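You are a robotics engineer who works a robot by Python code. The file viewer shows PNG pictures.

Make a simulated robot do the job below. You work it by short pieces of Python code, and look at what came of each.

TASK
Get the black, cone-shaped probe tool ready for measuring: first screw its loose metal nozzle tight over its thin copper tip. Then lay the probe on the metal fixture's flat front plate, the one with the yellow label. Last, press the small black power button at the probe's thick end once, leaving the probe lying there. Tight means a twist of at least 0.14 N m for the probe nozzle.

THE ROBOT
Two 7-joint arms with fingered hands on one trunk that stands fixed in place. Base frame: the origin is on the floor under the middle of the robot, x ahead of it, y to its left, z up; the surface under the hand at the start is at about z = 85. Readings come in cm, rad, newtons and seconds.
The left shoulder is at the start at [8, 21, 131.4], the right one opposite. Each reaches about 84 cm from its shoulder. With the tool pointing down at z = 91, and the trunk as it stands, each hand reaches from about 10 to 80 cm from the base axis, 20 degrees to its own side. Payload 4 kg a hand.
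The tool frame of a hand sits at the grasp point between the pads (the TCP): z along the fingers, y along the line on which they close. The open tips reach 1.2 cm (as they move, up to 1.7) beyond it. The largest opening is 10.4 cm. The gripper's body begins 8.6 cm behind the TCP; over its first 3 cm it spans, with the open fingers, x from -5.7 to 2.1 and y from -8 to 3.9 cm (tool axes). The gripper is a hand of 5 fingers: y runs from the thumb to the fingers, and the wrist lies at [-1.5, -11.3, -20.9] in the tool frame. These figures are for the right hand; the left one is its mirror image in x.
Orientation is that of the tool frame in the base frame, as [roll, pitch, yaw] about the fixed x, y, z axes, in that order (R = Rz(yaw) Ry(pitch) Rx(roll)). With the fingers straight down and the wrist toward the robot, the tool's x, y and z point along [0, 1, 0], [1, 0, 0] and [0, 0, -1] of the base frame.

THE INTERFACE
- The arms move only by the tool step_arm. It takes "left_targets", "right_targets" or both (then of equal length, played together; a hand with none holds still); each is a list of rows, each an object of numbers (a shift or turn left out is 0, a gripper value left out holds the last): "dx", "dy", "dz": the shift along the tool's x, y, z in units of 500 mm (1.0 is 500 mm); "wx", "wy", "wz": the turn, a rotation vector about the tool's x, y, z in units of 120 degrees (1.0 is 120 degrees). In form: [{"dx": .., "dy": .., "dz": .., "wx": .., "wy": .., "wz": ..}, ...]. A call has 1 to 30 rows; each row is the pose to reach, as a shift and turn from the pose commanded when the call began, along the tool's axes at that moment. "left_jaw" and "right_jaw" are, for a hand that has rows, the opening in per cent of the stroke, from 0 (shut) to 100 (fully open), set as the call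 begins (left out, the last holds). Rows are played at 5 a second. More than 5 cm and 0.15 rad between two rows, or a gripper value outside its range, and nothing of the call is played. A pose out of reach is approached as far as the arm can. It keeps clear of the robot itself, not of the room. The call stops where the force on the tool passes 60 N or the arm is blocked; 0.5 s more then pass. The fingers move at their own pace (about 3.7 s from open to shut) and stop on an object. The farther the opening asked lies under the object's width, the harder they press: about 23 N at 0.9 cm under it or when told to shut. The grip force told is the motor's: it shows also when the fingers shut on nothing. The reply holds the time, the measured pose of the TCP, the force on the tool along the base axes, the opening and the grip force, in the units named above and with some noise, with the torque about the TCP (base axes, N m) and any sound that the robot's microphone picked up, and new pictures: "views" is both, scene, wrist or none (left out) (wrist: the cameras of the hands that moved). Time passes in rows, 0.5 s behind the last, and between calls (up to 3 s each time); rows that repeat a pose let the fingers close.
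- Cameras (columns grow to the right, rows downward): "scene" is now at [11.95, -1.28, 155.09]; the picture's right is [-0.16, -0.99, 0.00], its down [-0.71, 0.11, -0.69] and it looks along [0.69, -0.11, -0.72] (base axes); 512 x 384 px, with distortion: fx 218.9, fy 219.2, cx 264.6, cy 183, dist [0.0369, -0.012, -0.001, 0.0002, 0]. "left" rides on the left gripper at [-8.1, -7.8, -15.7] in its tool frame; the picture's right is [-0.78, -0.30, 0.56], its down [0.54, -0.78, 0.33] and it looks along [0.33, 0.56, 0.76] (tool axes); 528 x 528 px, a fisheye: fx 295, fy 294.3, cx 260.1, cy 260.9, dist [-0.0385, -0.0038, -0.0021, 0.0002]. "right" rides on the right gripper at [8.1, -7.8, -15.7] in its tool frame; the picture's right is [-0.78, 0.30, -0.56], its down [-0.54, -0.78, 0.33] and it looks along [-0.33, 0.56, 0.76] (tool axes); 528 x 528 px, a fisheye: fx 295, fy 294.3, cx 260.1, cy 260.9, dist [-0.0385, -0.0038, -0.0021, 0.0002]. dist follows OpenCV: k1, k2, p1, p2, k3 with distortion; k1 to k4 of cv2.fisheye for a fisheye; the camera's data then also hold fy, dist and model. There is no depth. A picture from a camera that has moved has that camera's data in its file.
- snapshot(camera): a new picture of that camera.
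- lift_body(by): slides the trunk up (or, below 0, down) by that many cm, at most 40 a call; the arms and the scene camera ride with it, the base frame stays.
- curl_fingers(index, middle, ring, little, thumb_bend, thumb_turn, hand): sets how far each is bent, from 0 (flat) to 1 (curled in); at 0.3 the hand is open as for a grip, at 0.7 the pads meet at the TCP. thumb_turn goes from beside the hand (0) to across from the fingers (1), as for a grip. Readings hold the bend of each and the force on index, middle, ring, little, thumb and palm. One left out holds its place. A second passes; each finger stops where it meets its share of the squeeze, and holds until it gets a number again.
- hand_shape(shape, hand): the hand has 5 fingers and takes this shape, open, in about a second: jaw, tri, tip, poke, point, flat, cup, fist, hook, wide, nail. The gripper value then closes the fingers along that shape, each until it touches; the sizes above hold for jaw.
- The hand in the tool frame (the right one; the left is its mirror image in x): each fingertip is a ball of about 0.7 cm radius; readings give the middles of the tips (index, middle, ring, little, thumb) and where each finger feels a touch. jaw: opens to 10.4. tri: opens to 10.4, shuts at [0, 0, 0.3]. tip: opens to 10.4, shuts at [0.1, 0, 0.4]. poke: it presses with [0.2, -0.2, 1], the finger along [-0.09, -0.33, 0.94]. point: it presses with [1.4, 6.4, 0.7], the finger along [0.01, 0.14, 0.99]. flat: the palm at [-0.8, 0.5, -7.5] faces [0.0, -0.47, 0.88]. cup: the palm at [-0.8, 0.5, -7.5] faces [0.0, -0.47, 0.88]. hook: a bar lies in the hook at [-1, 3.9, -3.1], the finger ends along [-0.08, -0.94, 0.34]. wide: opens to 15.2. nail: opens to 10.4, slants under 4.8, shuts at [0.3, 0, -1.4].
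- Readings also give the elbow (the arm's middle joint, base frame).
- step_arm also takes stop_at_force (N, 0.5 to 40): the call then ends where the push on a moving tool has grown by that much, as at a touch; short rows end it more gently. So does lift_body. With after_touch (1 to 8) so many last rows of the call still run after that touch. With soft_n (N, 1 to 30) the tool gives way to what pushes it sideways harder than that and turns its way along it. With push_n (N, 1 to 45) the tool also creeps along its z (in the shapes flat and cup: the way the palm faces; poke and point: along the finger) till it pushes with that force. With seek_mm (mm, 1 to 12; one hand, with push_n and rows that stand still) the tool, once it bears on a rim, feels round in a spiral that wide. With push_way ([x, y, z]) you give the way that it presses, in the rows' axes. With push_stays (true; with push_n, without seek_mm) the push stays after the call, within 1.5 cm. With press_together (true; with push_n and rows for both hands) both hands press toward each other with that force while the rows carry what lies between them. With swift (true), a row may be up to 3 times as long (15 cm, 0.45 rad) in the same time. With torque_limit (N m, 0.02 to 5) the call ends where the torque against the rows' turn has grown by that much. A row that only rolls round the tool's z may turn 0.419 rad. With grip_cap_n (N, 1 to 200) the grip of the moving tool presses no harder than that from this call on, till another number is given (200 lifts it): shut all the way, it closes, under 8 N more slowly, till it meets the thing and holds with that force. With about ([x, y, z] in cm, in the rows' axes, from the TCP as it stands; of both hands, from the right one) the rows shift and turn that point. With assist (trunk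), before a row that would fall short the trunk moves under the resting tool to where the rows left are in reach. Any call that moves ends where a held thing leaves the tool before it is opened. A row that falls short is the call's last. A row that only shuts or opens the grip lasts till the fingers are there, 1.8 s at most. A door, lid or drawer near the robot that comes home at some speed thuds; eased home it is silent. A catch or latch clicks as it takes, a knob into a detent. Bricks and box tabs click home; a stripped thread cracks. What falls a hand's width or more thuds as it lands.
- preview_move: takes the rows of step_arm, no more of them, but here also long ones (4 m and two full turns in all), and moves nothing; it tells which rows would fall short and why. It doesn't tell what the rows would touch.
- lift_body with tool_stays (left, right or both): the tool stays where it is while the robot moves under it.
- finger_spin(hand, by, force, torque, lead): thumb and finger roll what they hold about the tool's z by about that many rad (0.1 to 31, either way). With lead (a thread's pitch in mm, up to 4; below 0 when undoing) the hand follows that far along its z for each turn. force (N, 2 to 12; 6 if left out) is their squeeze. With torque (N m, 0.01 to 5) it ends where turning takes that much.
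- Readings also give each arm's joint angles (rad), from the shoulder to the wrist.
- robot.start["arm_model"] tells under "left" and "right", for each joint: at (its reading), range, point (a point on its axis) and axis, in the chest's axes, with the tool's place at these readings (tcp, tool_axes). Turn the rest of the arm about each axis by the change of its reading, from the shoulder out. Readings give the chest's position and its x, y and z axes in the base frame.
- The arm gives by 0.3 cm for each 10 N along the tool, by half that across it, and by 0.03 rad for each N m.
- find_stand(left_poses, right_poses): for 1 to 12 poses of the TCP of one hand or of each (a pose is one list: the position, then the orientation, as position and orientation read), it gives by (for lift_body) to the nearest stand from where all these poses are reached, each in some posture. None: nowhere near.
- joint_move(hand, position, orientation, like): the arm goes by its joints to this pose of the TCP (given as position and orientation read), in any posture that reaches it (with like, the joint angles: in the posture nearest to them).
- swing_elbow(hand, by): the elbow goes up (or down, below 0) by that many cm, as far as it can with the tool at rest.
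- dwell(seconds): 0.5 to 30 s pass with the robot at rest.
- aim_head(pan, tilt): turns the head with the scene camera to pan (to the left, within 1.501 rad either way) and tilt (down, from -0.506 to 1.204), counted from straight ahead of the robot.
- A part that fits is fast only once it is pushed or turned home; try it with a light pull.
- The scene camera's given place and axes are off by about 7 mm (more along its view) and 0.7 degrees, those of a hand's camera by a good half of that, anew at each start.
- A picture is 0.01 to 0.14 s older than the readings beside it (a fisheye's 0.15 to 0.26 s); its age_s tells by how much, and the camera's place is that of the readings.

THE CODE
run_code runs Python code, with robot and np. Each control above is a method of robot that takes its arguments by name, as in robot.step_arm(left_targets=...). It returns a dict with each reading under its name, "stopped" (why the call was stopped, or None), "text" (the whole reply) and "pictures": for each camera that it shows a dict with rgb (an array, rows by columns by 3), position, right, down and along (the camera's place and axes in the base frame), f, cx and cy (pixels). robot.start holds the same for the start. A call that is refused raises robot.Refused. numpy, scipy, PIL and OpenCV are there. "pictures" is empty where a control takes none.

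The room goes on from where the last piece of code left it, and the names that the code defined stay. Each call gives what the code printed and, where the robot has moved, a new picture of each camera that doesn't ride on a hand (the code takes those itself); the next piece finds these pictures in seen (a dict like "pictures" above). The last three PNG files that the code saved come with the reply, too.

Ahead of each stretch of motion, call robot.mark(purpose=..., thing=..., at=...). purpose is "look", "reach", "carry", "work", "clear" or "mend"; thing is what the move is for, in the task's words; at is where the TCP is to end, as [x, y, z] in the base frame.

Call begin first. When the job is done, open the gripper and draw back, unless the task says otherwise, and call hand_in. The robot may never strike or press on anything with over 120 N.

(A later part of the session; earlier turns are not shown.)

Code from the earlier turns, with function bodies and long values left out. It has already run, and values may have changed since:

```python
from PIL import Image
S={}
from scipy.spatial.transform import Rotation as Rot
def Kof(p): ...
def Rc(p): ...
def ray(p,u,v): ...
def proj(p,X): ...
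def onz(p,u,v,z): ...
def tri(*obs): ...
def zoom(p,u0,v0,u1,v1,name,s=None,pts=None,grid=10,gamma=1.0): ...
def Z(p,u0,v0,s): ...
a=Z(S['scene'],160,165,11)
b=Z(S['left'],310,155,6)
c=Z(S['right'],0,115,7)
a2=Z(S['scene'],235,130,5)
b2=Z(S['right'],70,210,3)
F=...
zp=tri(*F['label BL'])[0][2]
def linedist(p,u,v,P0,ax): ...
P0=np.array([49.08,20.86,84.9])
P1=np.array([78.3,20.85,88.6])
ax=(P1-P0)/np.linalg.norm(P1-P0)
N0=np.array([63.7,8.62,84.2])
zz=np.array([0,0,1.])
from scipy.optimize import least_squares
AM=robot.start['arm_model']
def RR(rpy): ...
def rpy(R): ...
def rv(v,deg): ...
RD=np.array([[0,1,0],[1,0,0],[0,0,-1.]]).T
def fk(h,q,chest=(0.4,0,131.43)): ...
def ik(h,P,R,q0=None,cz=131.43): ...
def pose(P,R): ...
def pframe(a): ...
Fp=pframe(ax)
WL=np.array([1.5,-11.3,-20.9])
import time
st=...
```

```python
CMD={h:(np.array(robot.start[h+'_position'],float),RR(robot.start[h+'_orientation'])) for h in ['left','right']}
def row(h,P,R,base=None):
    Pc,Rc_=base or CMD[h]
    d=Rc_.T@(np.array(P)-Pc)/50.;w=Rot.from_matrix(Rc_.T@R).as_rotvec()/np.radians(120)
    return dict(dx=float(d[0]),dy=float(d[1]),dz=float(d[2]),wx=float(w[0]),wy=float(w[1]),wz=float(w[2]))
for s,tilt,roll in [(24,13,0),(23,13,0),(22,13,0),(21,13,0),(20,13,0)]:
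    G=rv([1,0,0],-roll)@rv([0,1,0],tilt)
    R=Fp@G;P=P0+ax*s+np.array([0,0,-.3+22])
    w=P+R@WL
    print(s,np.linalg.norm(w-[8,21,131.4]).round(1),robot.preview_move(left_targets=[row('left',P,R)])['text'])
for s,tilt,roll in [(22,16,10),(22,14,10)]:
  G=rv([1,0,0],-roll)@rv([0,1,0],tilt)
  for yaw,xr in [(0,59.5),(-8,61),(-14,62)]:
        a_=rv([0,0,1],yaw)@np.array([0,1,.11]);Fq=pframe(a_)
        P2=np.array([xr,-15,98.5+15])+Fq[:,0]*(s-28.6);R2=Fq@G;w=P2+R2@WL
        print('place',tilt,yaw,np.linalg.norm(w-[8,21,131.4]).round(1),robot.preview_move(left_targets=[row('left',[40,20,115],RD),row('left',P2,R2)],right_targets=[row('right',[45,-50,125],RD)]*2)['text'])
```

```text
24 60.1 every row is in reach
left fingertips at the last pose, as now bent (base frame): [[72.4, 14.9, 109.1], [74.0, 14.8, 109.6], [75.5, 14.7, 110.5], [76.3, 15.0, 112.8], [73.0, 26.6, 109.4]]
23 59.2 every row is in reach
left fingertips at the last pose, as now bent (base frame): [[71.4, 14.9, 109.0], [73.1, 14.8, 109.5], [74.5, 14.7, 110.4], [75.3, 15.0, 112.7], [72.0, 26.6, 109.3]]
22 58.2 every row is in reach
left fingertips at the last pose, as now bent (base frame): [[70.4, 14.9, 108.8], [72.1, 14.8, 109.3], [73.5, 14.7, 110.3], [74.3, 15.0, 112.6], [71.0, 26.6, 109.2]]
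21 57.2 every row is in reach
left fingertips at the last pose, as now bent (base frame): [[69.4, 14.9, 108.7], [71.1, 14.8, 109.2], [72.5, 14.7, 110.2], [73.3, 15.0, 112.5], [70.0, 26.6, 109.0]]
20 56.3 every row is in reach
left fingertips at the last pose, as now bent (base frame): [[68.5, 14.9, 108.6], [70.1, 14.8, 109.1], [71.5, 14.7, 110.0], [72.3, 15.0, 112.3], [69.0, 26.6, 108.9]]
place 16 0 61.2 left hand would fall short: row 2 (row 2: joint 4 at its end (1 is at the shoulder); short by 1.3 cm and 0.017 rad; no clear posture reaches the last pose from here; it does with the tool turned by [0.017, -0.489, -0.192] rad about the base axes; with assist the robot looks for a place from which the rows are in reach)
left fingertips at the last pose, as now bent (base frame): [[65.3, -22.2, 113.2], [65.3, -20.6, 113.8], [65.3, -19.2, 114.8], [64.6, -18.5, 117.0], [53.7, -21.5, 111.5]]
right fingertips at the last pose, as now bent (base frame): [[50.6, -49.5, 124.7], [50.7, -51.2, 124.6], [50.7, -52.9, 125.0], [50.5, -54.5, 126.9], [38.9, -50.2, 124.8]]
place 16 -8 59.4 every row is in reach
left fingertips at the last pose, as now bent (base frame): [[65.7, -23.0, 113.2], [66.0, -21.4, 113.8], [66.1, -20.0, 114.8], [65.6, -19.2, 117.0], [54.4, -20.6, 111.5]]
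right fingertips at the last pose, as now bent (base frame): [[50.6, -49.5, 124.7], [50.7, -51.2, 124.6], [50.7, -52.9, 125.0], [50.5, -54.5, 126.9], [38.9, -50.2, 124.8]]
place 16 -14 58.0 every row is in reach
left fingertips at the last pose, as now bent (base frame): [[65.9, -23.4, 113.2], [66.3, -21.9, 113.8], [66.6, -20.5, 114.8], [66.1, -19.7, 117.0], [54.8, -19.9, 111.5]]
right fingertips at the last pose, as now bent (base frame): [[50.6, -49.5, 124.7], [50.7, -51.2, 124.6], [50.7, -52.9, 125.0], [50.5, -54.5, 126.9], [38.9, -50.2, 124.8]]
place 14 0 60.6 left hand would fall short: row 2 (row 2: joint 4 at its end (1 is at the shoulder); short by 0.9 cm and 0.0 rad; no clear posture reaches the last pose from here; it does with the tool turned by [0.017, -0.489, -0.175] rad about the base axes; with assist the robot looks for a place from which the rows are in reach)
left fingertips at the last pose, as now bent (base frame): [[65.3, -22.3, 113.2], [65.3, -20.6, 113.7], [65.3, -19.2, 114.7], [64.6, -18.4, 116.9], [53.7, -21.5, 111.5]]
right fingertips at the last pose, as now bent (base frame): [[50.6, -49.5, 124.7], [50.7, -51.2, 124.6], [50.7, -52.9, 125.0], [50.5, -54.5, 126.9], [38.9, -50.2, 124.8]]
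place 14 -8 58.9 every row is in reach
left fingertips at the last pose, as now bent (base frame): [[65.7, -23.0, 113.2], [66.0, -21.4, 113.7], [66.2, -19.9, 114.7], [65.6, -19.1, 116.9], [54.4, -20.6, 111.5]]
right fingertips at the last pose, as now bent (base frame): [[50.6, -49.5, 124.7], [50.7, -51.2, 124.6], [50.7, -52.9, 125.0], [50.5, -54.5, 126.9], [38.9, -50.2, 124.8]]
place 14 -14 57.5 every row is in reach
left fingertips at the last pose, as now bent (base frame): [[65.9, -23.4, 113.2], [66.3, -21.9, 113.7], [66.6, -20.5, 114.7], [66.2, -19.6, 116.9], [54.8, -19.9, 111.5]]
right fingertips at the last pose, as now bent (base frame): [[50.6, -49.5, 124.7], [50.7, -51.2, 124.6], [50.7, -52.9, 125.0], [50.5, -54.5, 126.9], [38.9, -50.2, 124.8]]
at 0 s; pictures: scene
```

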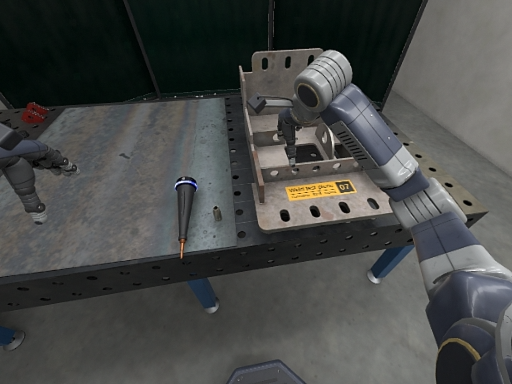

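```python
from math import comb
def ease(t): return t*t*(3-2*t)
def path(h,P,R=None,n=10,via=(),start=None,e=ease,rt=(0,1)):
    Pc,Rc_=start or CMD[h]
    if R is None: R=Rc_
    C=[np.array(Pc)]+[np.array(v,float) for v in via]+[np.array(P,float)];k=len(C)-1
    w=Rot.from_matrix(Rc_.T@R).as_rotvec();out=[]
    for i in range(1,n+1):
        u=e(i/n);ur=e(float(np.clip((i/n-rt[0])/(rt[1]-rt[0]),0,1)))
        out.append((sum(comb(k,j)*u**j*(1-u)**(k-j)*C[j] for j in range(k+1)),Rc_@Rot.from_rotvec(w*ur).as_matrix()))
    return out
def meas(r,h): return np.array(r[h+'_position'],float),RR(r[h+'_orientation'])
def args(L,Rr):
    kw={}
    if L: kw['left_targets']=[row('left',*x) for x in L]
    if Rr: kw['right_targets']=[row('right',*x) for x in Rr]
    return kw
def pv(left=None,right=None):
    t=robot.preview_move(**args(left,right))['text'];print(t);return t.startswith('every row')
LAST=None
def show(r,hs=('left','right')):
    for l in r['text'].split('\n'):
        if (l.startswith('left_') and 'left' not in hs) or (l.startswith('right_') and 'right' not in hs) or l.startswith(('chest axes','head pan','trunk travel')): continue
        print(l)
def go(left=None,right=None,quiet=False,**kw):
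    global LAST
    r=robot.step_arm(**args(left,right),**kw);LAST=r
    for h,pth in (('left',left),('right',right)):
        if pth: CMD[h]=meas(r,h) if (r['stopped'] or 'push_n' in kw or 'soft_n' in kw) else (np.array(pth[-1][0]),pth[-1][1])
    if not quiet: show(r,[h for h,pth in (('left',left),('right',right)) if pth])
    return r
def lift(by,**kw):
    global LAST
    r=robot.lift_body(by=by,**kw);LAST=r
    for h in CMD:
        if kw.get('tool_stays') not in (h,'both'): CMD[h]=(CMD[h][0]+[0,0,by],CMD[h][1])
    return r
def snap(c,name=None,s=2):
    p=robot.snapshot(camera=c)['pictures'][c]
    if name:
        im=Image.fromarray(p['rgb']);im.resize((im.width*s,im.height*s),Image.LANCZOS).save(name)
    return p
G=rv([1,0,0],-10)@rv([0,1,0],13)
Rpick=Fp@G;Ppick=P0+ax*21.7+np.array([0,0,-.3])
RN=rv([0,0,1],10)@RD
pl=path('left',[60,30,121],Rpick,n=19)
pr=path('right',[63.7,8.62,118],RN,n=19,via=[[58,0,120]])
if pv(pl,pr):
    robot.mark(purpose='reach',thing='metal nozzle',at=[63.7,8.6,89])
    r=robot.hand_shape(shape='tip',hand='right')
    r=go(pl,pr,right_jaw=48,left_jaw=85,quiet=True)
    print(r['stopped'])
    R1=snap('right');L1=snap('left')
    if not r['stopped']:
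        r=lift(-22);show(r)
        R2=snap('right','r.png');L2=snap('left','l.png');S2=snap('scene')
print(CMD)
```

```text
every row is in reach
left fingertips at the last pose, as now bent (base frame): [[59.4, 24.1, 121.5], [61.0, 24.0, 122.0], [62.5, 24.1, 123.0], [63.3, 24.7, 125.2], [60.2, 35.6, 119.8]]
right fingertips at the last pose, as now bent (base frame): [[69.1, 10.1, 117.9], [69.5, 8.4, 117.8], [69.8, 6.8, 118.2], [69.9, 5.2, 120.1], [57.7, 7.5, 118.0]]
None
time_s: 9.5
left_position: [59.93, 29.79, 99.15]
left_orientation: [2.956, -0.35, 0.043]
left_contact_force: [0.3, 0.2, -0.2]
left_wrist_torque: [-0.02, 0.01, -0.01]
left_width: 8.95
left_gripper_force: 0.0
left_shape: jaw
left_bend: [0.35, 0.36, 0.36, 0.36, 0.36, 0.98]
left_finger forces: [0.0, 0.1, 0.1, 0.1, 0.0, 0.0]
left_fingertips: [[-0.62, 5.18, 0.48], [1.08, 5.16, 0.44], [2.68, 5.12, 0.0], [4.31, 5.2, -1.6], [0.0, -5.15, 0.32]]
left_joint angles: [0.771, 1.384, -0.735, 0.906, 1.703, -1.714, -1.534]
left_elbow: [28.03, 42.29, 102.38]
right_position: [63.57, 8.37, 96.46]
right_orientation: [3.141, 0.001, 1.749]
right_contact_force: [-1.0, 0.5, -0.8]
right_wrist_torque: [0.02, -0.04, -0.02]
right_width: 4.99
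right_gripper_force: 0.0
right_shape: tip
right_bend: [0.51, 0.93, 0.95, 0.96, 0.5, 1.0]
right_finger forces: [0.1, 0.0, 0.1, 0.1, 0.0, 0.1]
right_fingertips: [[0.13, 3.22, 0.24], [-0.9, -0.34, -4.74], [-2.53, -0.7, -5.55], [-3.69, -0.75, -6.24], [0.01, -3.25, 0.23]]
right_joint angles: [-0.147, 1.456, -0.951, 0.935, 0.644, -1.484, 0.691]
right_elbow: [37.62, -18.26, 104.87]
chest position: [0.38, 0.15, 109.43]
{'left': (array([60., 30., 99.]), array([[ 0.939, -0.022,  0.344],
       [ 0.039, -0.985, -0.169],
       [ 0.342,  0.172, -0.924]])), 'right': (array([63.7 ,  8.62, 96.  ]), array([[-0.174,  0.985, -0.   ],
       [ 0.985,  0.174,  0.   ],
       [ 0.   ,  0.   , -1.   ]]))}
at 10 s; pictures: scene, r.png, l.png
```

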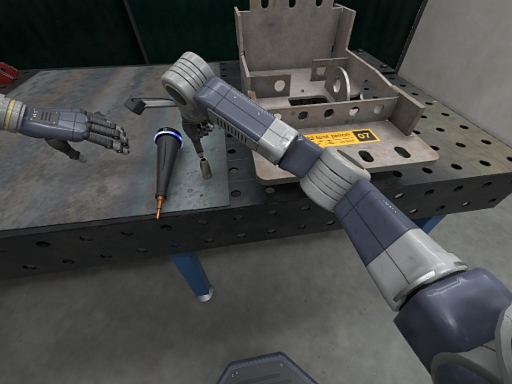

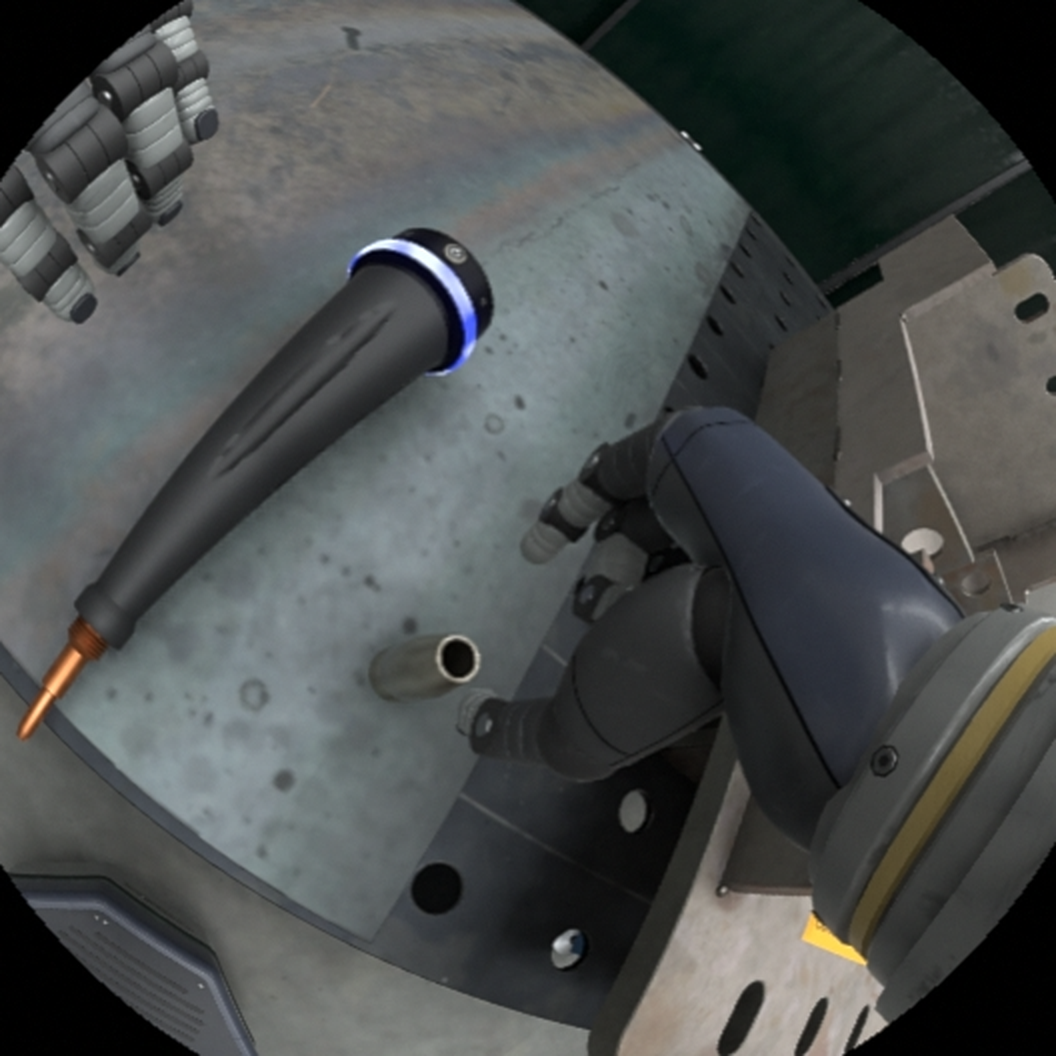

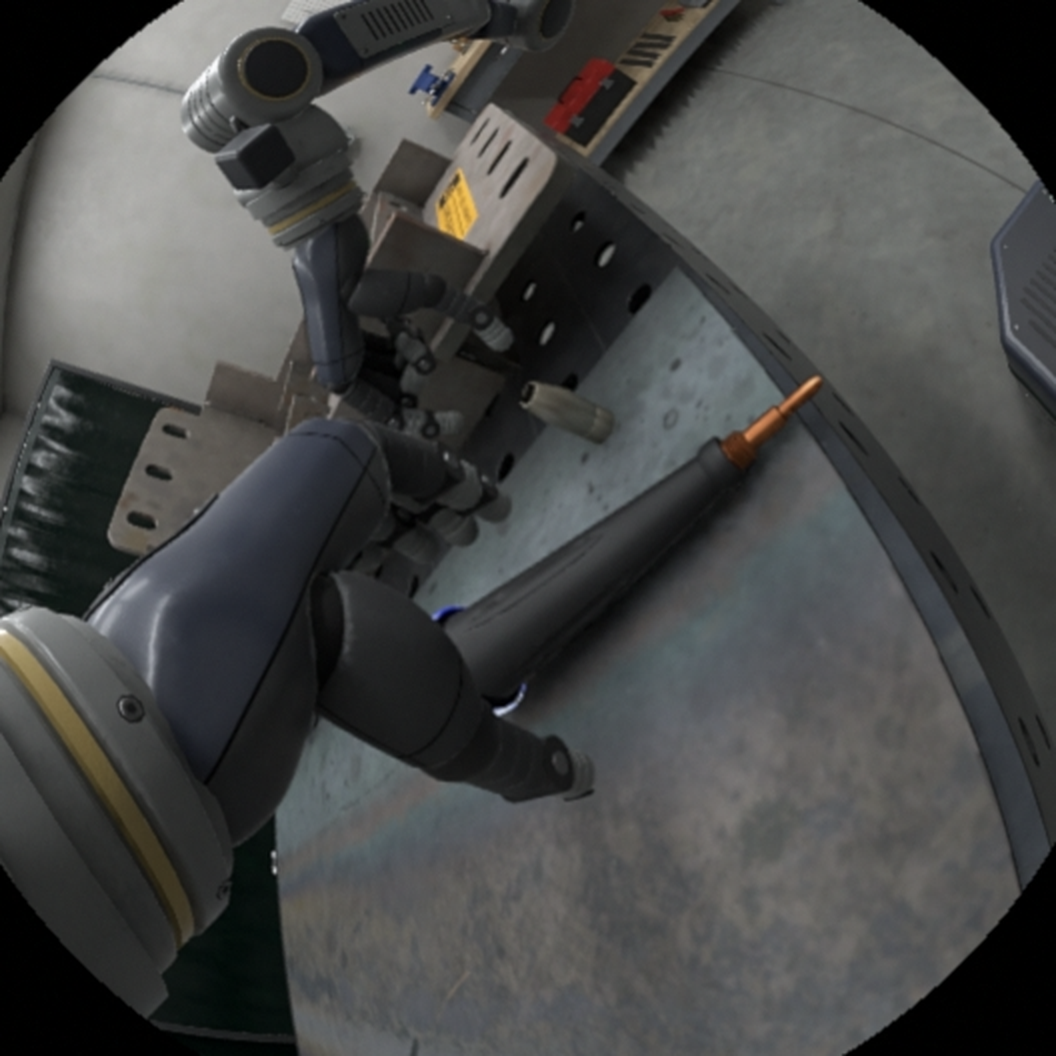

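```python
r=robot.snapshot(camera='right');print(r['text']);R2=r['pictures']['right']
L2=snap('left')
Pm,Rm=meas(LAST,'right')
tips=[Pm+Rm@np.array(t) for t in np.array(LAST['right_fingertips'])[[0,4]]]
pts=[[63.7,8.62,91.05],[63.7,8.62,84.2]]+tips
zoom(R2,170,250,290,370,'a.png',gamma=.7,pts=proj(R2,pts))
zoom(L2,200,140,420,260,'b.png',gamma=.7,pts=proj(L2,pts+[P0]))
zoom(R2,165,105,255,195,'c.png',gamma=.6)
```

```text
taken
a.png origin 170 250 scale 9
b.png origin 200 140 scale 5
c.png origin 165 105 scale 12
at 10 s; pictures: a.png, b.png, c.png
```

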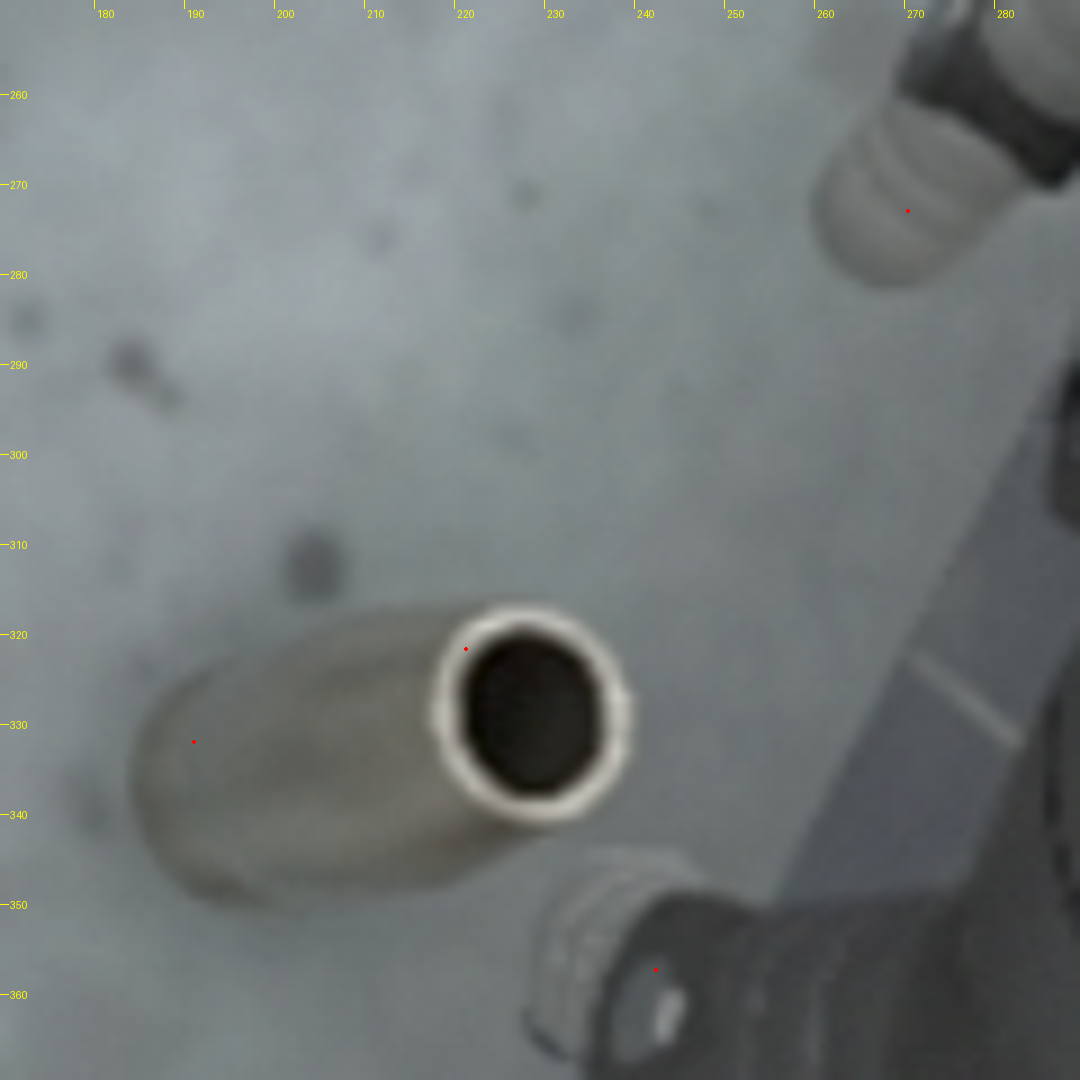

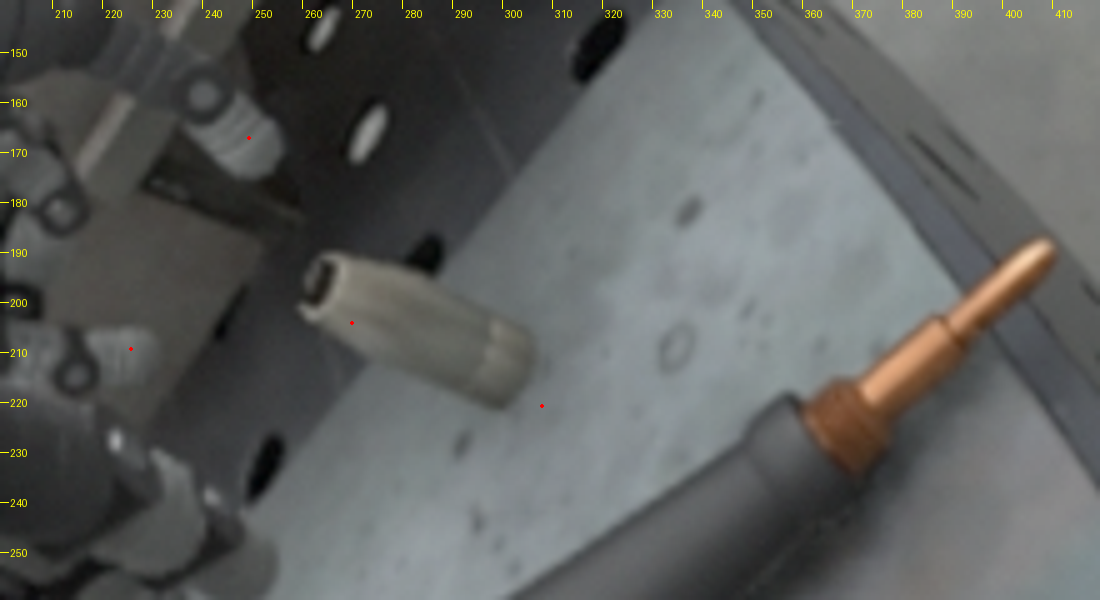

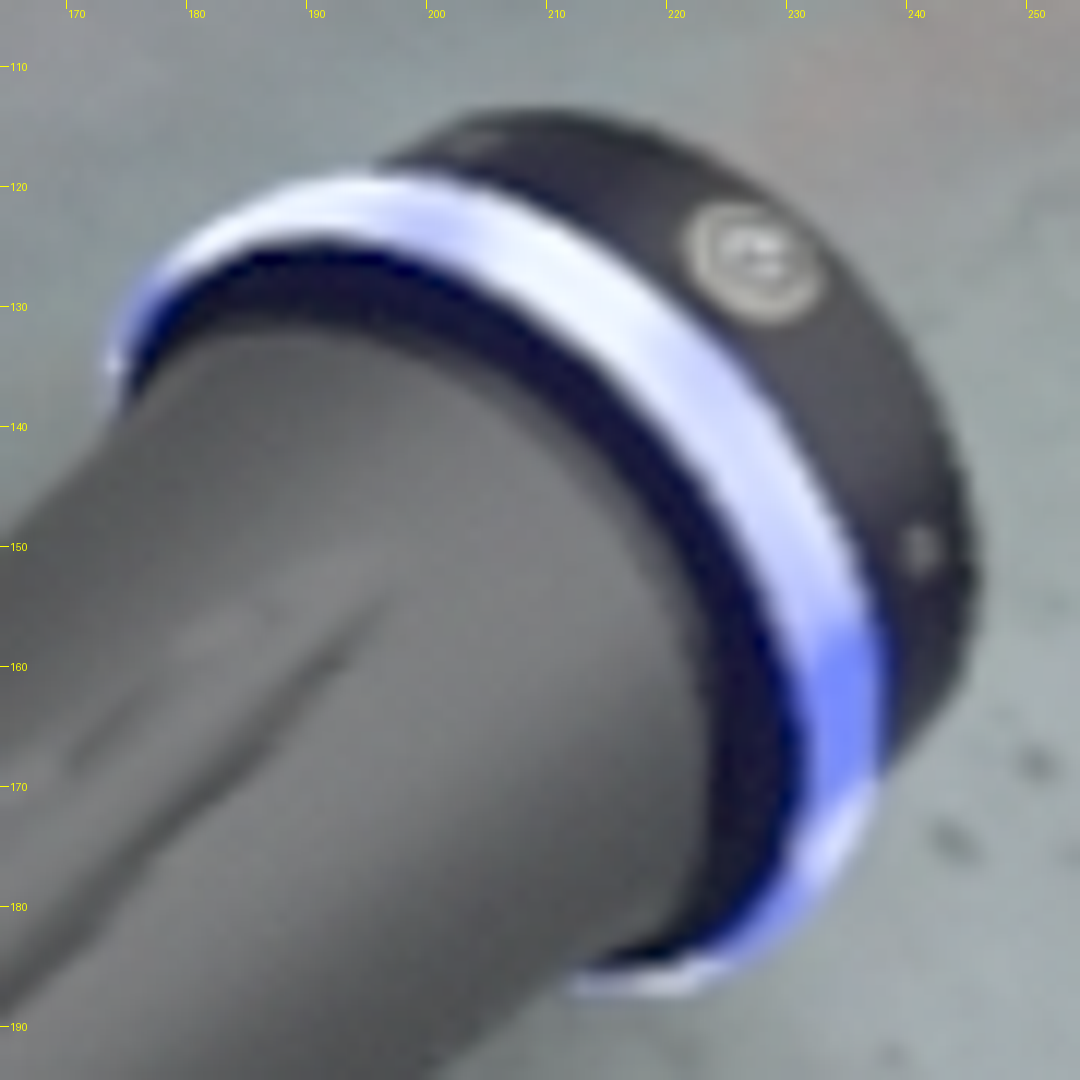

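```python
S2=snap('scene')
zoom(S2,145,120,235,225,'a.png',gamma=.7)
u,v=proj(R1,[65,15,86])[0].astype(int);o1=(int(u-110),int(v-110));zoom(R1,o1[0],o1[1],o1[0]+220,o1[1]+220,'b.png',gamma=.7)
zoom(R2,0,285,165,405,'c.png',gamma=.7)
```

```text
a.png origin 145 120 scale 10
b.png origin 12 205 scale 5
c.png origin 0 285 scale 6
at 10 s; pictures: a.png, b.png, c.png
```

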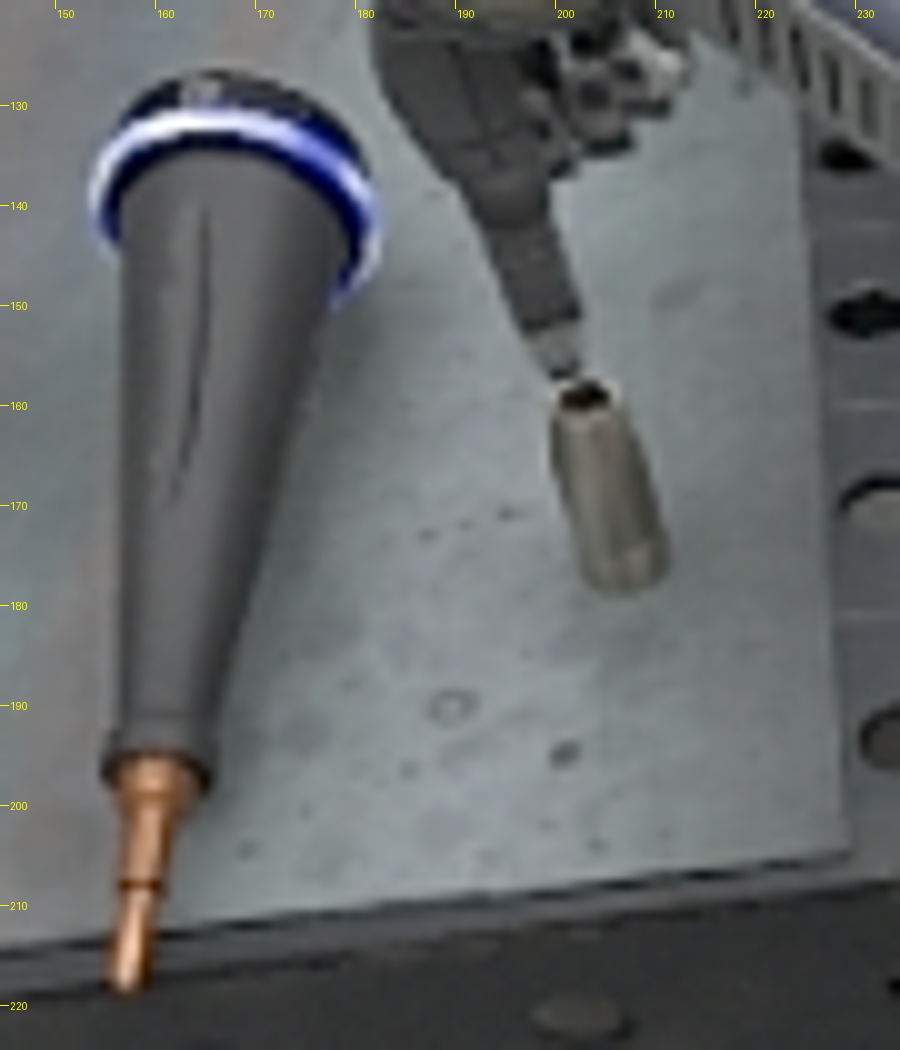

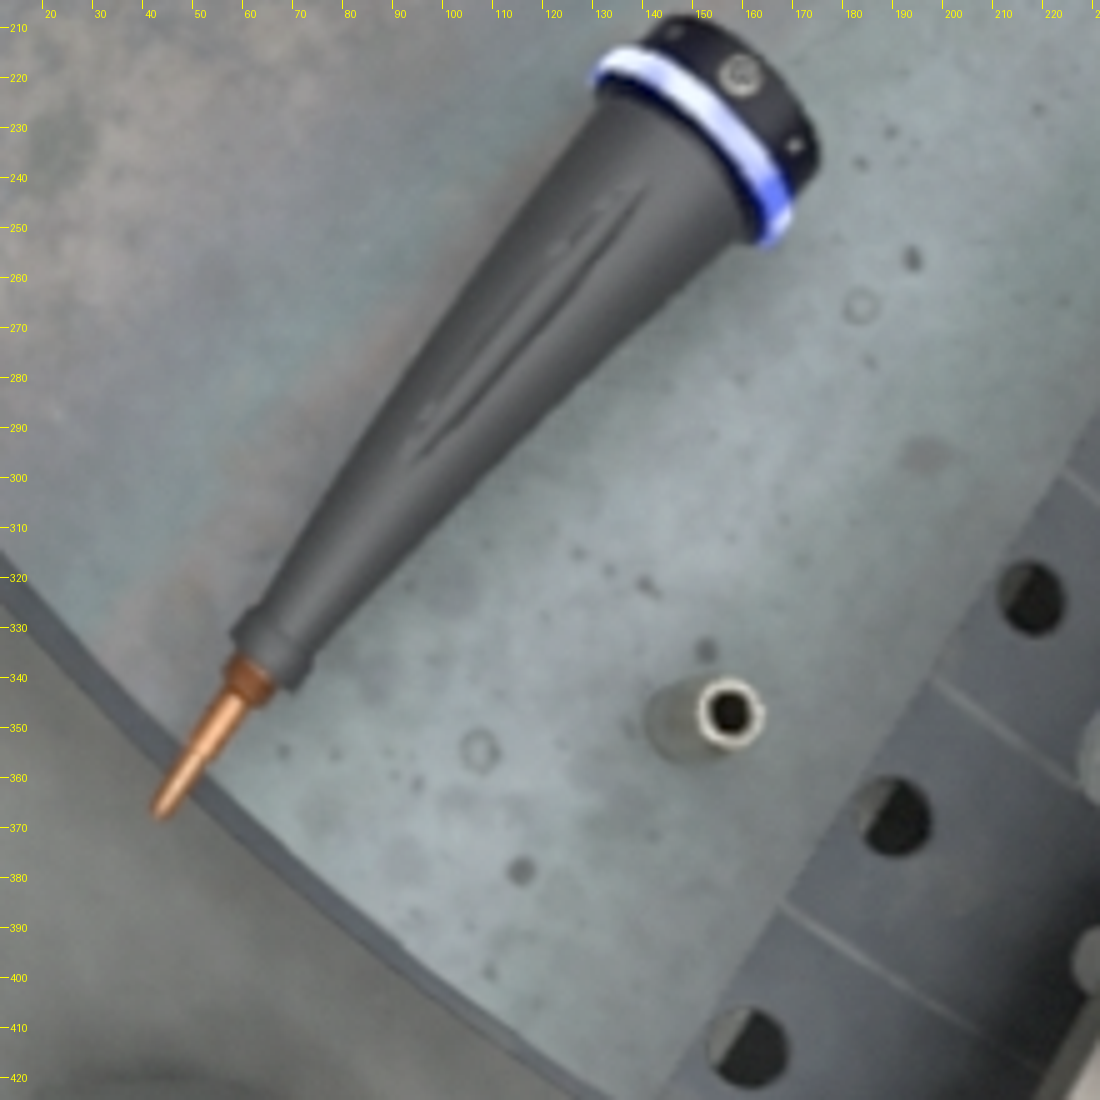

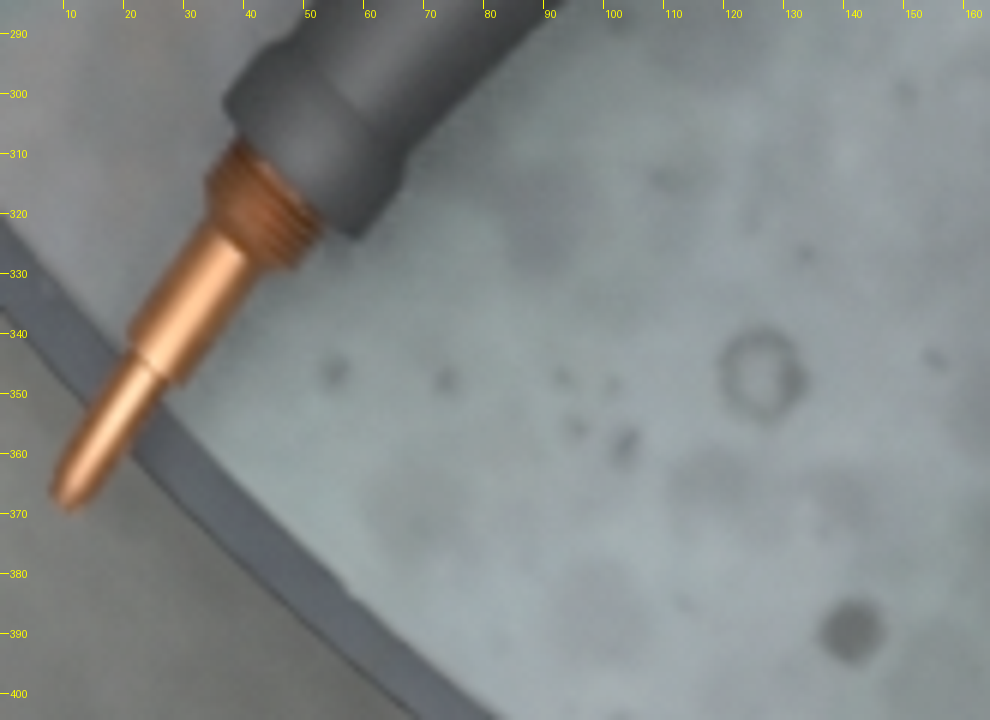

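```python
for k in S: S[k]['cam']=k
for p_,k in [(R1,'right'),(R2,'right'),(L1,'left'),(L2,'left'),(S2,'scene')]: p_['cam']=k
s2=Z(S2,145,120,10);r1=Z(R1,12,205,5);r2=Z(R2,0,285,6);r2a=Z(R2,170,250,9);r2c=Z(R2,165,105,12);l2=Z(L2,200,140,5);r2f=Z(R2,0,0,2)
OBS={'noz top':[a(611,468),b(725,242),c(373,818),s2(584,396),r1(731,712),r2a(531,714),l2(321,285)],
'button':[a(259,148),b(170,103),c(440,104),s2(201,90),r1(740,75),r2c(752,260)],
'tip':[a(235,1030),b(677,895),s2(126,985),r1(158,816),r2(65,505),l2(1049,246)],
'step':[s2(140,888),r2(152,365),l2(953,329)],
'ringmark':[a(495,737),b(712,539),c(145,986),s2(451,705),r1(480,752),r2(762,375),l2(677,348)],
'dot':[a(598,788),b(829,541),s2(565,754),r1(521,871),r2(852,631),l2(689,212)],
'dot2':[a(551,203),b(370,45),c(718,356),r1(912,259),r2f(519.5,402.5)],
'dot3':[r1(706,651),r2a(315,567)],
'label TL':[a2(250,285),b2(402,276)],'label BL':[a2(273,354),b2(351,389)],'label BR':[a2(609,311),b2(718,561)],
'slot1':[a2(250,428),b2(247,468)],'slot3':[a2(548,388),b2(596,618)],'slot4':[a2(690,368),b2(724,659)],
'post base':[a2(135,366),b2(183,279)],'post top':[a2(133,279),b2(220,233)],'rib top':[a2(132,195),b2(339,74)]}
KNOWN=[(tips[0],r2a(893,207),2.0),(tips[0],l2(128,352),2.0),(tips[1],l2(252,147),2.0)]
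def corr(p,e):
    q=dict(p);R=Rc(p);q['position']=p['position']+R@e[:3];R=R@Rot.from_rotvec(e[3:]).as_matrix()
    q['right'],q['down'],q['along']=R.T;return q
CAL={k:np.zeros(6) for k in ['scene','left','right']}
def bundle(flat=('ringmark','dot','dot2','dot3'),flat2=('label TL','label BL','label BR')):
    names=list(OBS);views=[]
    for o in [o for v in OBS.values() for o in v]+[k[1] for k in KNOWN]:
        if not any(o[0] is w for w in views): views.append(o[0])
    vi=lambda p:[i for i,w in enumerate(views) if w is p][0]
    cams=['scene','left','right']
    x0=np.r_[np.zeros(18+6*len(views)),np.concatenate([tri(*OBS[n])[0] for n in names])]
    def f(x):
        E=dict(zip(cams,x[:18].reshape(3,6)));V=x[18:18+6*len(views)].reshape(-1,6);X=dict(zip(names,x[18+6*len(views):].reshape(-1,3)))
        cv=[corr(corr(p,E[p['cam']]),V[i]) for i,p in enumerate(views)]
        res=[]
        for n in names:
            for p,u,v in OBS[n]: res+=list((proj(cv[vi(p)],X[n])[0]-[u,v])/(0.7 if n in('tip','step') else 0.4))
        for Xk,(p,u,v),sg in KNOWN: res+=list((proj(cv[vi(p)],Xk)[0]-[u,v])/sg)
        nr=len(res)
        for fl in (flat,flat2): res+=[(X[n][2]-X[fl[0]][2])/.05 for n in fl[1:]]
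        for k in cams: res+=list(E[k]/(np.array([.4,.4,.6,.007,.007,.007])*(1 if k=='scene' else .6)))
        res+=list((V/np.array([.04,.04,.04,.0015,.0015,.0015])).ravel())
        f.X=X;f.E=E;f.nr=nr
        return np.array(res)
    s=least_squares(f,x0,x_scale='jac');f(s.x)
    cov=np.linalg.inv(s.jac.T@s.jac);sd=np.sqrt(np.diag(cov))[18+6*len(views):].reshape(-1,3)
    print('rms',np.sqrt(np.mean(s.fun[:f.nr]**2)),'max',abs(s.fun).max())
    for k in cams: CAL[k]=f.E[k].copy();print(k,CAL[k][:3],np.degrees(CAL[k][3:]))
    for n,d in zip(names,sd): print(n,f.X[n],d)
    return f.X
X=bundle()
```

```text
rms 0.3213145203195889 max 1.5280351464429112
scene [0.123 0.154 0.718] [ 0.213 -0.021  0.169]
left [ 0.029 -0.083 -0.539] [ 0.031  0.258 -0.255]
right [-0.023 -0.12  -0.315] [-0.368 -0.064 -0.262]
noz top [62.936  8.246 92.324] [0.096 0.115 0.159]
button [78.07  20.209 94.208] [0.151 0.116 0.191]
tip [48.754 20.144 86.32 ] [0.097 0.11  0.196]
step [51.473 20.161 86.752] [0.099 0.113 0.196]
ringmark [57.831 13.082 85.722] [0.089 0.111 0.172]
dot [55.481  9.803 85.718] [0.089 0.118 0.173]
dot2 [82.293 11.627 85.725] [0.145 0.132 0.176]
dot3 [65.501  9.004 85.724] [0.106 0.124 0.178]
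label TL [ 65.986 -17.686  95.359] [0.204 0.181 0.354]
label BL [ 59.46  -17.697  95.356] [0.164 0.178 0.354]
label BR [ 59.494 -42.616  95.358] [0.209 0.351 0.355]
slot1 [ 53.659 -14.744  95.096] [0.136 0.164 0.377]
slot3 [ 53.726 -35.522  94.967] [0.177 0.316 0.401]
slot4 [ 53.678 -45.666  95.164] [0.202 0.403 0.411]
post base [60.015 -8.156 95.176] [0.17  0.14  0.416]
post top [ 59.987  -8.142 103.963] [0.171 0.133 0.37 ]
rib top [ 69.481  -9.215 102.534] [0.338 0.147 0.506]
at 10 s; pictures: none, as the robot has not moved
```

```python
def C(o): return (corr(o[0],CAL[o[0]['cam']]),)+tuple(o[1:])
def cp(p): return corr(p,CAL[p['cam']])
def snap(c,name=None,s=2):
    p=robot.snapshot(camera=c)['pictures'][c];p['cam']=c
    if name:
        im=Image.fromarray(p['rgb']);im.resize((im.width*s,im.height*s),Image.LANCZOS).save(name)
    return p
def ld(o,P0,ax):
    p,u,v=C(o);d=ray(p,u,v);n=np.cross(d,ax);n/=np.linalg.norm(n)
    t=np.linalg.solve(np.array([d,-ax,n]).T,P0-p['position'])
    return t[1],(p['position']-P0)@n
pairs=[(b(*q1),b(*q2)) for q1,q2 in [((563,745),(608,722)),((530,727),(606,688)),((380,520),(480,455)),((250,355),(380,270)),((185,278),(325,175)),((130,265),(325,135))]]
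pairs+=[(r1(*q1),r1(*q2)) for q1,q2 in [((231,633),(297,688)),((375,415),(490,485)),((597,103),(742,243)),((590,78),(772,246)),((665,17),(820,170))]]
pairs+=[(r2(*q1),r2(*q2)) for q1,q2 in [((85,420),(128,457)),((128,337),(184,385)),((205,222),(262,272)),((206,178),(298,264)),((224,100),(362,237))]]
pairs+=[(r2c(103,380),r2c(590,997)),(s2(88,205),s2(382,240)),(s2(120,400),s2(297,420)),(s2(104,765),s2(212,775))]
def fitaxis(pairs,P,a,extra=None):
    e1=np.cross(a,[0.3,0.5,0.7]);e1/=np.linalg.norm(e1);e2=np.cross(a,e1)
    def un(x):
        aa=a+x[2]*e1+x[3]*e2;return P+x[0]*e1+x[1]*e2,aa/np.linalg.norm(aa)
    def f(x):
        p,aa=un(x);return np.r_[[(ld(o1,p,aa)[1]+ld(o2,p,aa)[1])/2 for o1,o2 in pairs],(x[:2]*extra if extra else [])]
    s=least_squares(f,np.zeros(4));p,aa=un(s.x)
    for o1,o2 in pairs:
        A,B=ld(o1,p,aa),ld(o2,p,aa);print(o1[0]['cam'],'s %.2f %.2f dia %.2f off %.2f'%(A[0],B[0],abs(A[1]-B[1]),(A[1]+B[1])/2))
    print('axis',p,aa);return p,aa
P0,ax=fitaxis(pairs,X['tip'],ax,extra=1)
d=X['button']-P0;print('button s',d@ax,'radial',d-ax*(d@ax))
npairs=[(r2a(520,603),r2a(545,823)),(r2a(380,610),r2a(430,890)),(r2a(225,665),r2a(260,912)),(l2(338,251),l2(308,320)),(l2(415,270),l2(372,360)),(l2(537,335),l2(500,410)),(s2(560,465),s2(642,448)),(s2(585,575),s2(668,555))]
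N0,na=fitaxis(npairs,X['noz top'],np.array([0,0,-1.]),extra=2)
```

```text
left s 5.82 5.62 dia 1.59 off -0.09
left s 6.88 6.54 dia 2.69 off -0.14
left s 15.29 15.14 dia 3.95 off -0.12
left s 22.83 22.55 dia 5.43 off 0.02
left s 26.74 26.74 dia 6.27 off 0.09
left s 28.39 27.97 dia 8.54 off -0.14
right s 6.46 6.60 dia 2.67 off -0.03
right s 14.90 15.81 dia 4.24 off 0.15
right s 27.52 27.60 dia 6.88 off 0.06
right s 27.92 28.22 dia 8.49 off 0.09
right s 31.44 31.50 dia 7.68 off 0.01
right s 1.27 1.32 dia 0.81 off 0.08
right s 2.75 2.83 dia 1.05 off 0.06
right s 4.90 4.97 dia 1.08 off 0.03
right s 5.39 5.45 dia 1.79 off 0.02
right s 6.41 6.43 dia 2.76 off 0.04
right s 26.97 26.69 dia 7.20 off -0.06
scene s 27.76 28.88 dia 8.75 off -0.01
scene s 19.83 20.21 dia 4.90 off -0.08
scene s 6.60 6.62 dia 2.63 off -0.03
axis [48.759 20.176 86.283] [0.993 0.004 0.114]
button s 30.023534981281788 radial [-0.516 -0.083  4.499]
right s -0.51 0.20 dia 1.88 off -0.03
right s 1.88 2.57 dia 2.67 off -0.04
right s 5.67 6.77 dia 2.66 off 0.03
left s 0.08 0.09 dia 2.05 off -0.01
left s 2.46 2.37 dia 2.79 off -0.04
left s 7.07 6.96 dia 2.47 off 0.01
scene s 2.20 2.24 dia 2.36 off -0.07
scene s 6.55 6.54 dia 2.53 off 0.02
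axis [62.921  8.219 92.324] [-0.008 -0.003 -1.   ]
at 10 s; pictures: none, as the robot has not moved
```

```python
for h in CMD: CMD[h]=meas(LAST,h)
robot.mark(purpose='reach',thing='metal nozzle',at=[62.92,8.2,89.75])
r=go(right=path('right',[62.92,8.18,89.75],RN,n=8,via=[[62.92,8.18,94]]))
R3=snap('right');L3=snap('left')
Pm,Rm=meas(r,'right');tips=[Pm+Rm@np.array(t) for t in np.array(r['right_fingertips'])[[0,4]]]
pts=[N0,N0-[0,0,6.6]]+tips
zoom(R3,200,240,340,380,'a.png',gamma=.7,pts=proj(cp(R3),pts))
zoom(L3,220,140,340,260,'b.png',gamma=.7,pts=proj(cp(L3),pts))
print('nozzle in tool',Rm.T@(N0-Pm))
```

```text
time_s: 11.6
right_position: [62.8, 8.18, 89.76]
right_orientation: [3.141, 0.001, 1.739]
right_contact_force: [-0.2, 0.5, 2.8]
right_wrist_torque: [-0.02, -0.04, 0.01]
right_width: 4.99
right_gripper_force: 0.1
right_shape: tip
right_bend: [0.51, 0.93, 0.95, 0.96, 0.5, 1.0]
right_finger forces: [0.1, 2.9, 0.1, 0.1, 0.0, 0.1]
right_fingertips: [[0.13, 3.22, 0.24], [-0.8, -0.35, -4.77], [-2.53, -0.7, -5.55], [-3.69, -0.75, -6.24], [0.01, -3.25, 0.23]]
right_touch: [-, [-1.04, 0.57, -2.38], -, -, -]
right_joint angles: [-0.115, 1.307, -0.991, 1.011, 0.565, -1.41, 0.75]
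right_elbow: [36.49, -19.49, 100.55]
right joints allow a turn about the tool's z of: [1.047, -1.396]
chest position: [0.37, 0.14, 109.44]
a.png origin 200 240 scale 7
b.png origin 220 140 scale 9
nozzle in tool [ 0.015  0.127 -2.564]
at 12 s; pictures: scene, a.png, b.png
```

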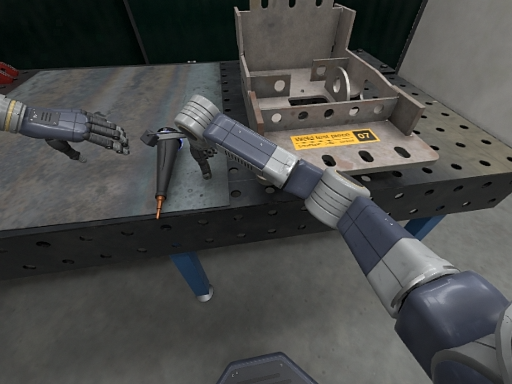

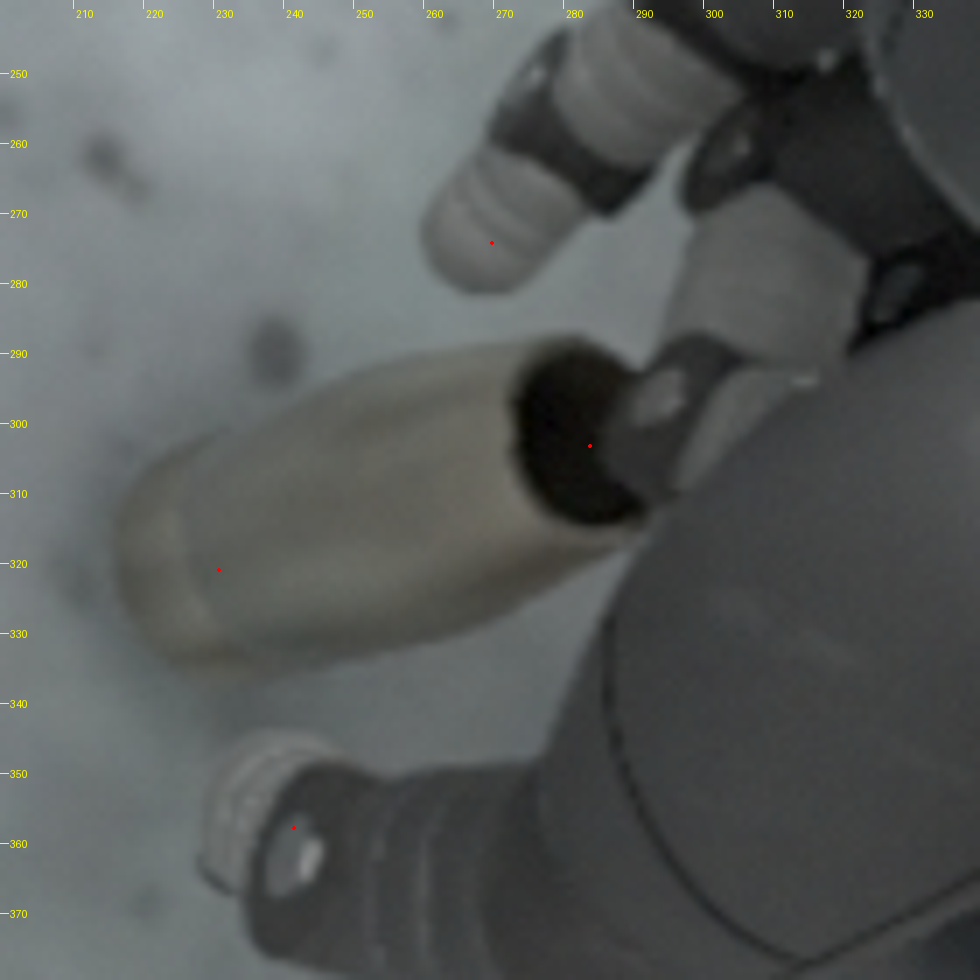

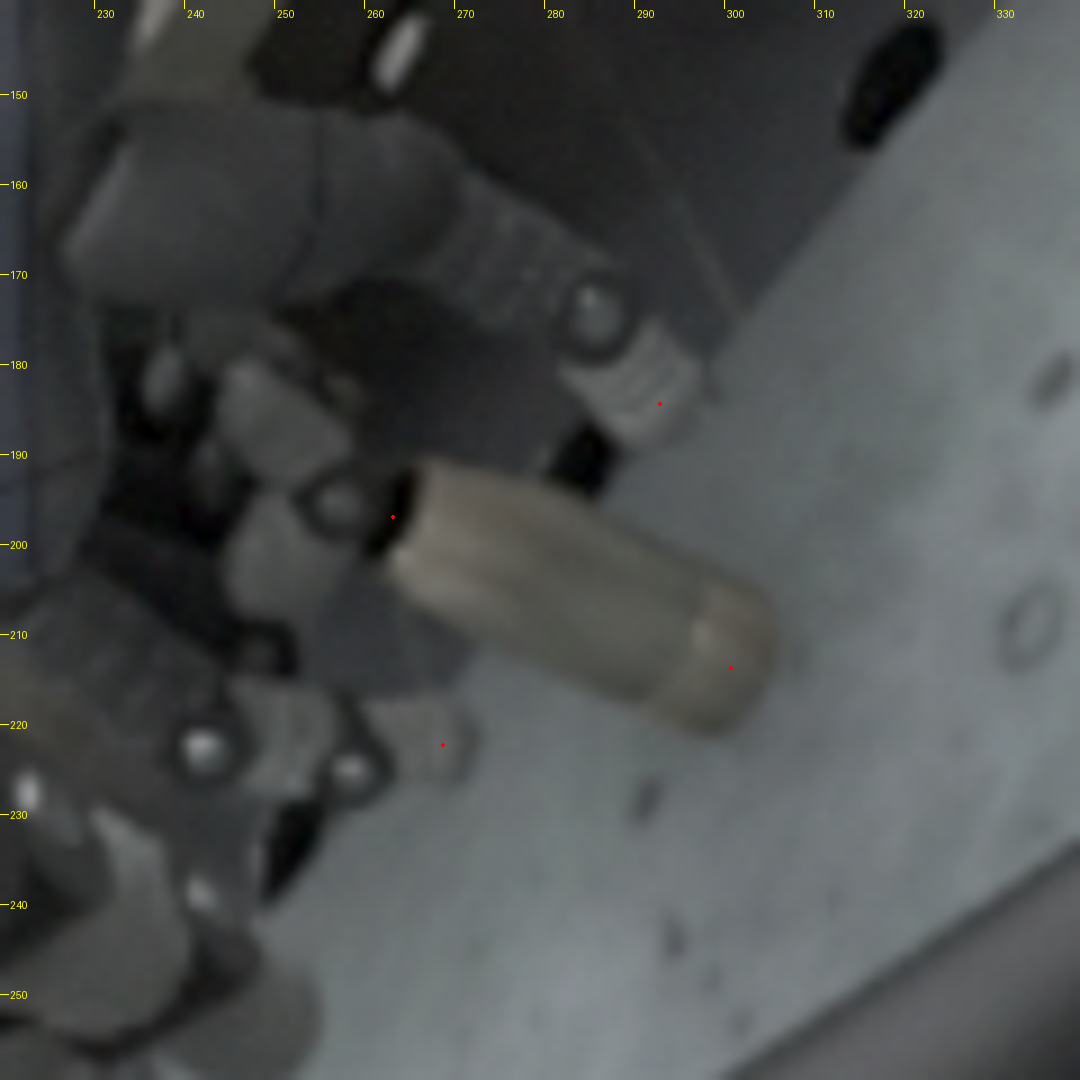

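```python
Pt=np.array([63.02,8.16,90.08])
r=go(right=[(Pt,RN)]*7,right_jaw=0,grip_cap_n=9)
R4=snap('right');L4=snap('left')
Pm,Rm=meas(r,'right');tips=[Pm+Rm@np.array(t) for t in np.array(r['right_fingertips'])[[0,4]]]
pts=[N0,N0-[0,0,6.6]]+tips
zoom(R4,200,240,340,380,'a.png',gamma=.7,pts=proj(cp(R4),pts))
zoom(L4,220,140,340,260,'b.png',gamma=.7,pts=proj(cp(L4),pts))
print('nozzle in tool',Rm.T@(N0-Pm))
```

```text
time_s: 13.4
right_position: [62.78, 8.14, 89.74]
right_orientation: [-3.141, 0.001, 1.739]
right_contact_force: [-0.9, -0.7, 0.8]
right_mean force: [-0.01, -0.01, 0.16]
right_wrist_torque: [-0.02, -0.02, 0.0]
right_width: 2.56
right_gripper_force: 8.7
right_shape: tip
right_bend: [0.59, 0.93, 0.95, 0.96, 0.62, 1.0]
right_finger forces: [0.7, 0.1, 0.0, 0.1, 0.9, 0.0]
right_fingertips: [[0.0, 2.0, 0.36], [-0.89, -0.33, -4.69], [-2.53, -0.7, -5.55], [-3.69, -0.75, -6.24], [0.01, -1.83, 0.34]]
right_touch: [[0.04, 1.51, 0.36], -, -, -, [-0.07, -1.18, 0.33]]
right_joint angles: [-0.117, 1.311, -0.988, 1.009, 0.569, -1.417, 0.749]
right_elbow: [36.79, -19.19, 100.59]
right joints allow a turn about the tool's z of: [1.047, -1.396]
chest position: [0.39, 0.15, 109.43]
a.png origin 200 240 scale 7
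b.png origin 220 140 scale 9
nozzle in tool [ 0.052  0.151 -2.584]
at 13 s; pictures: scene, a.png, b.png
```

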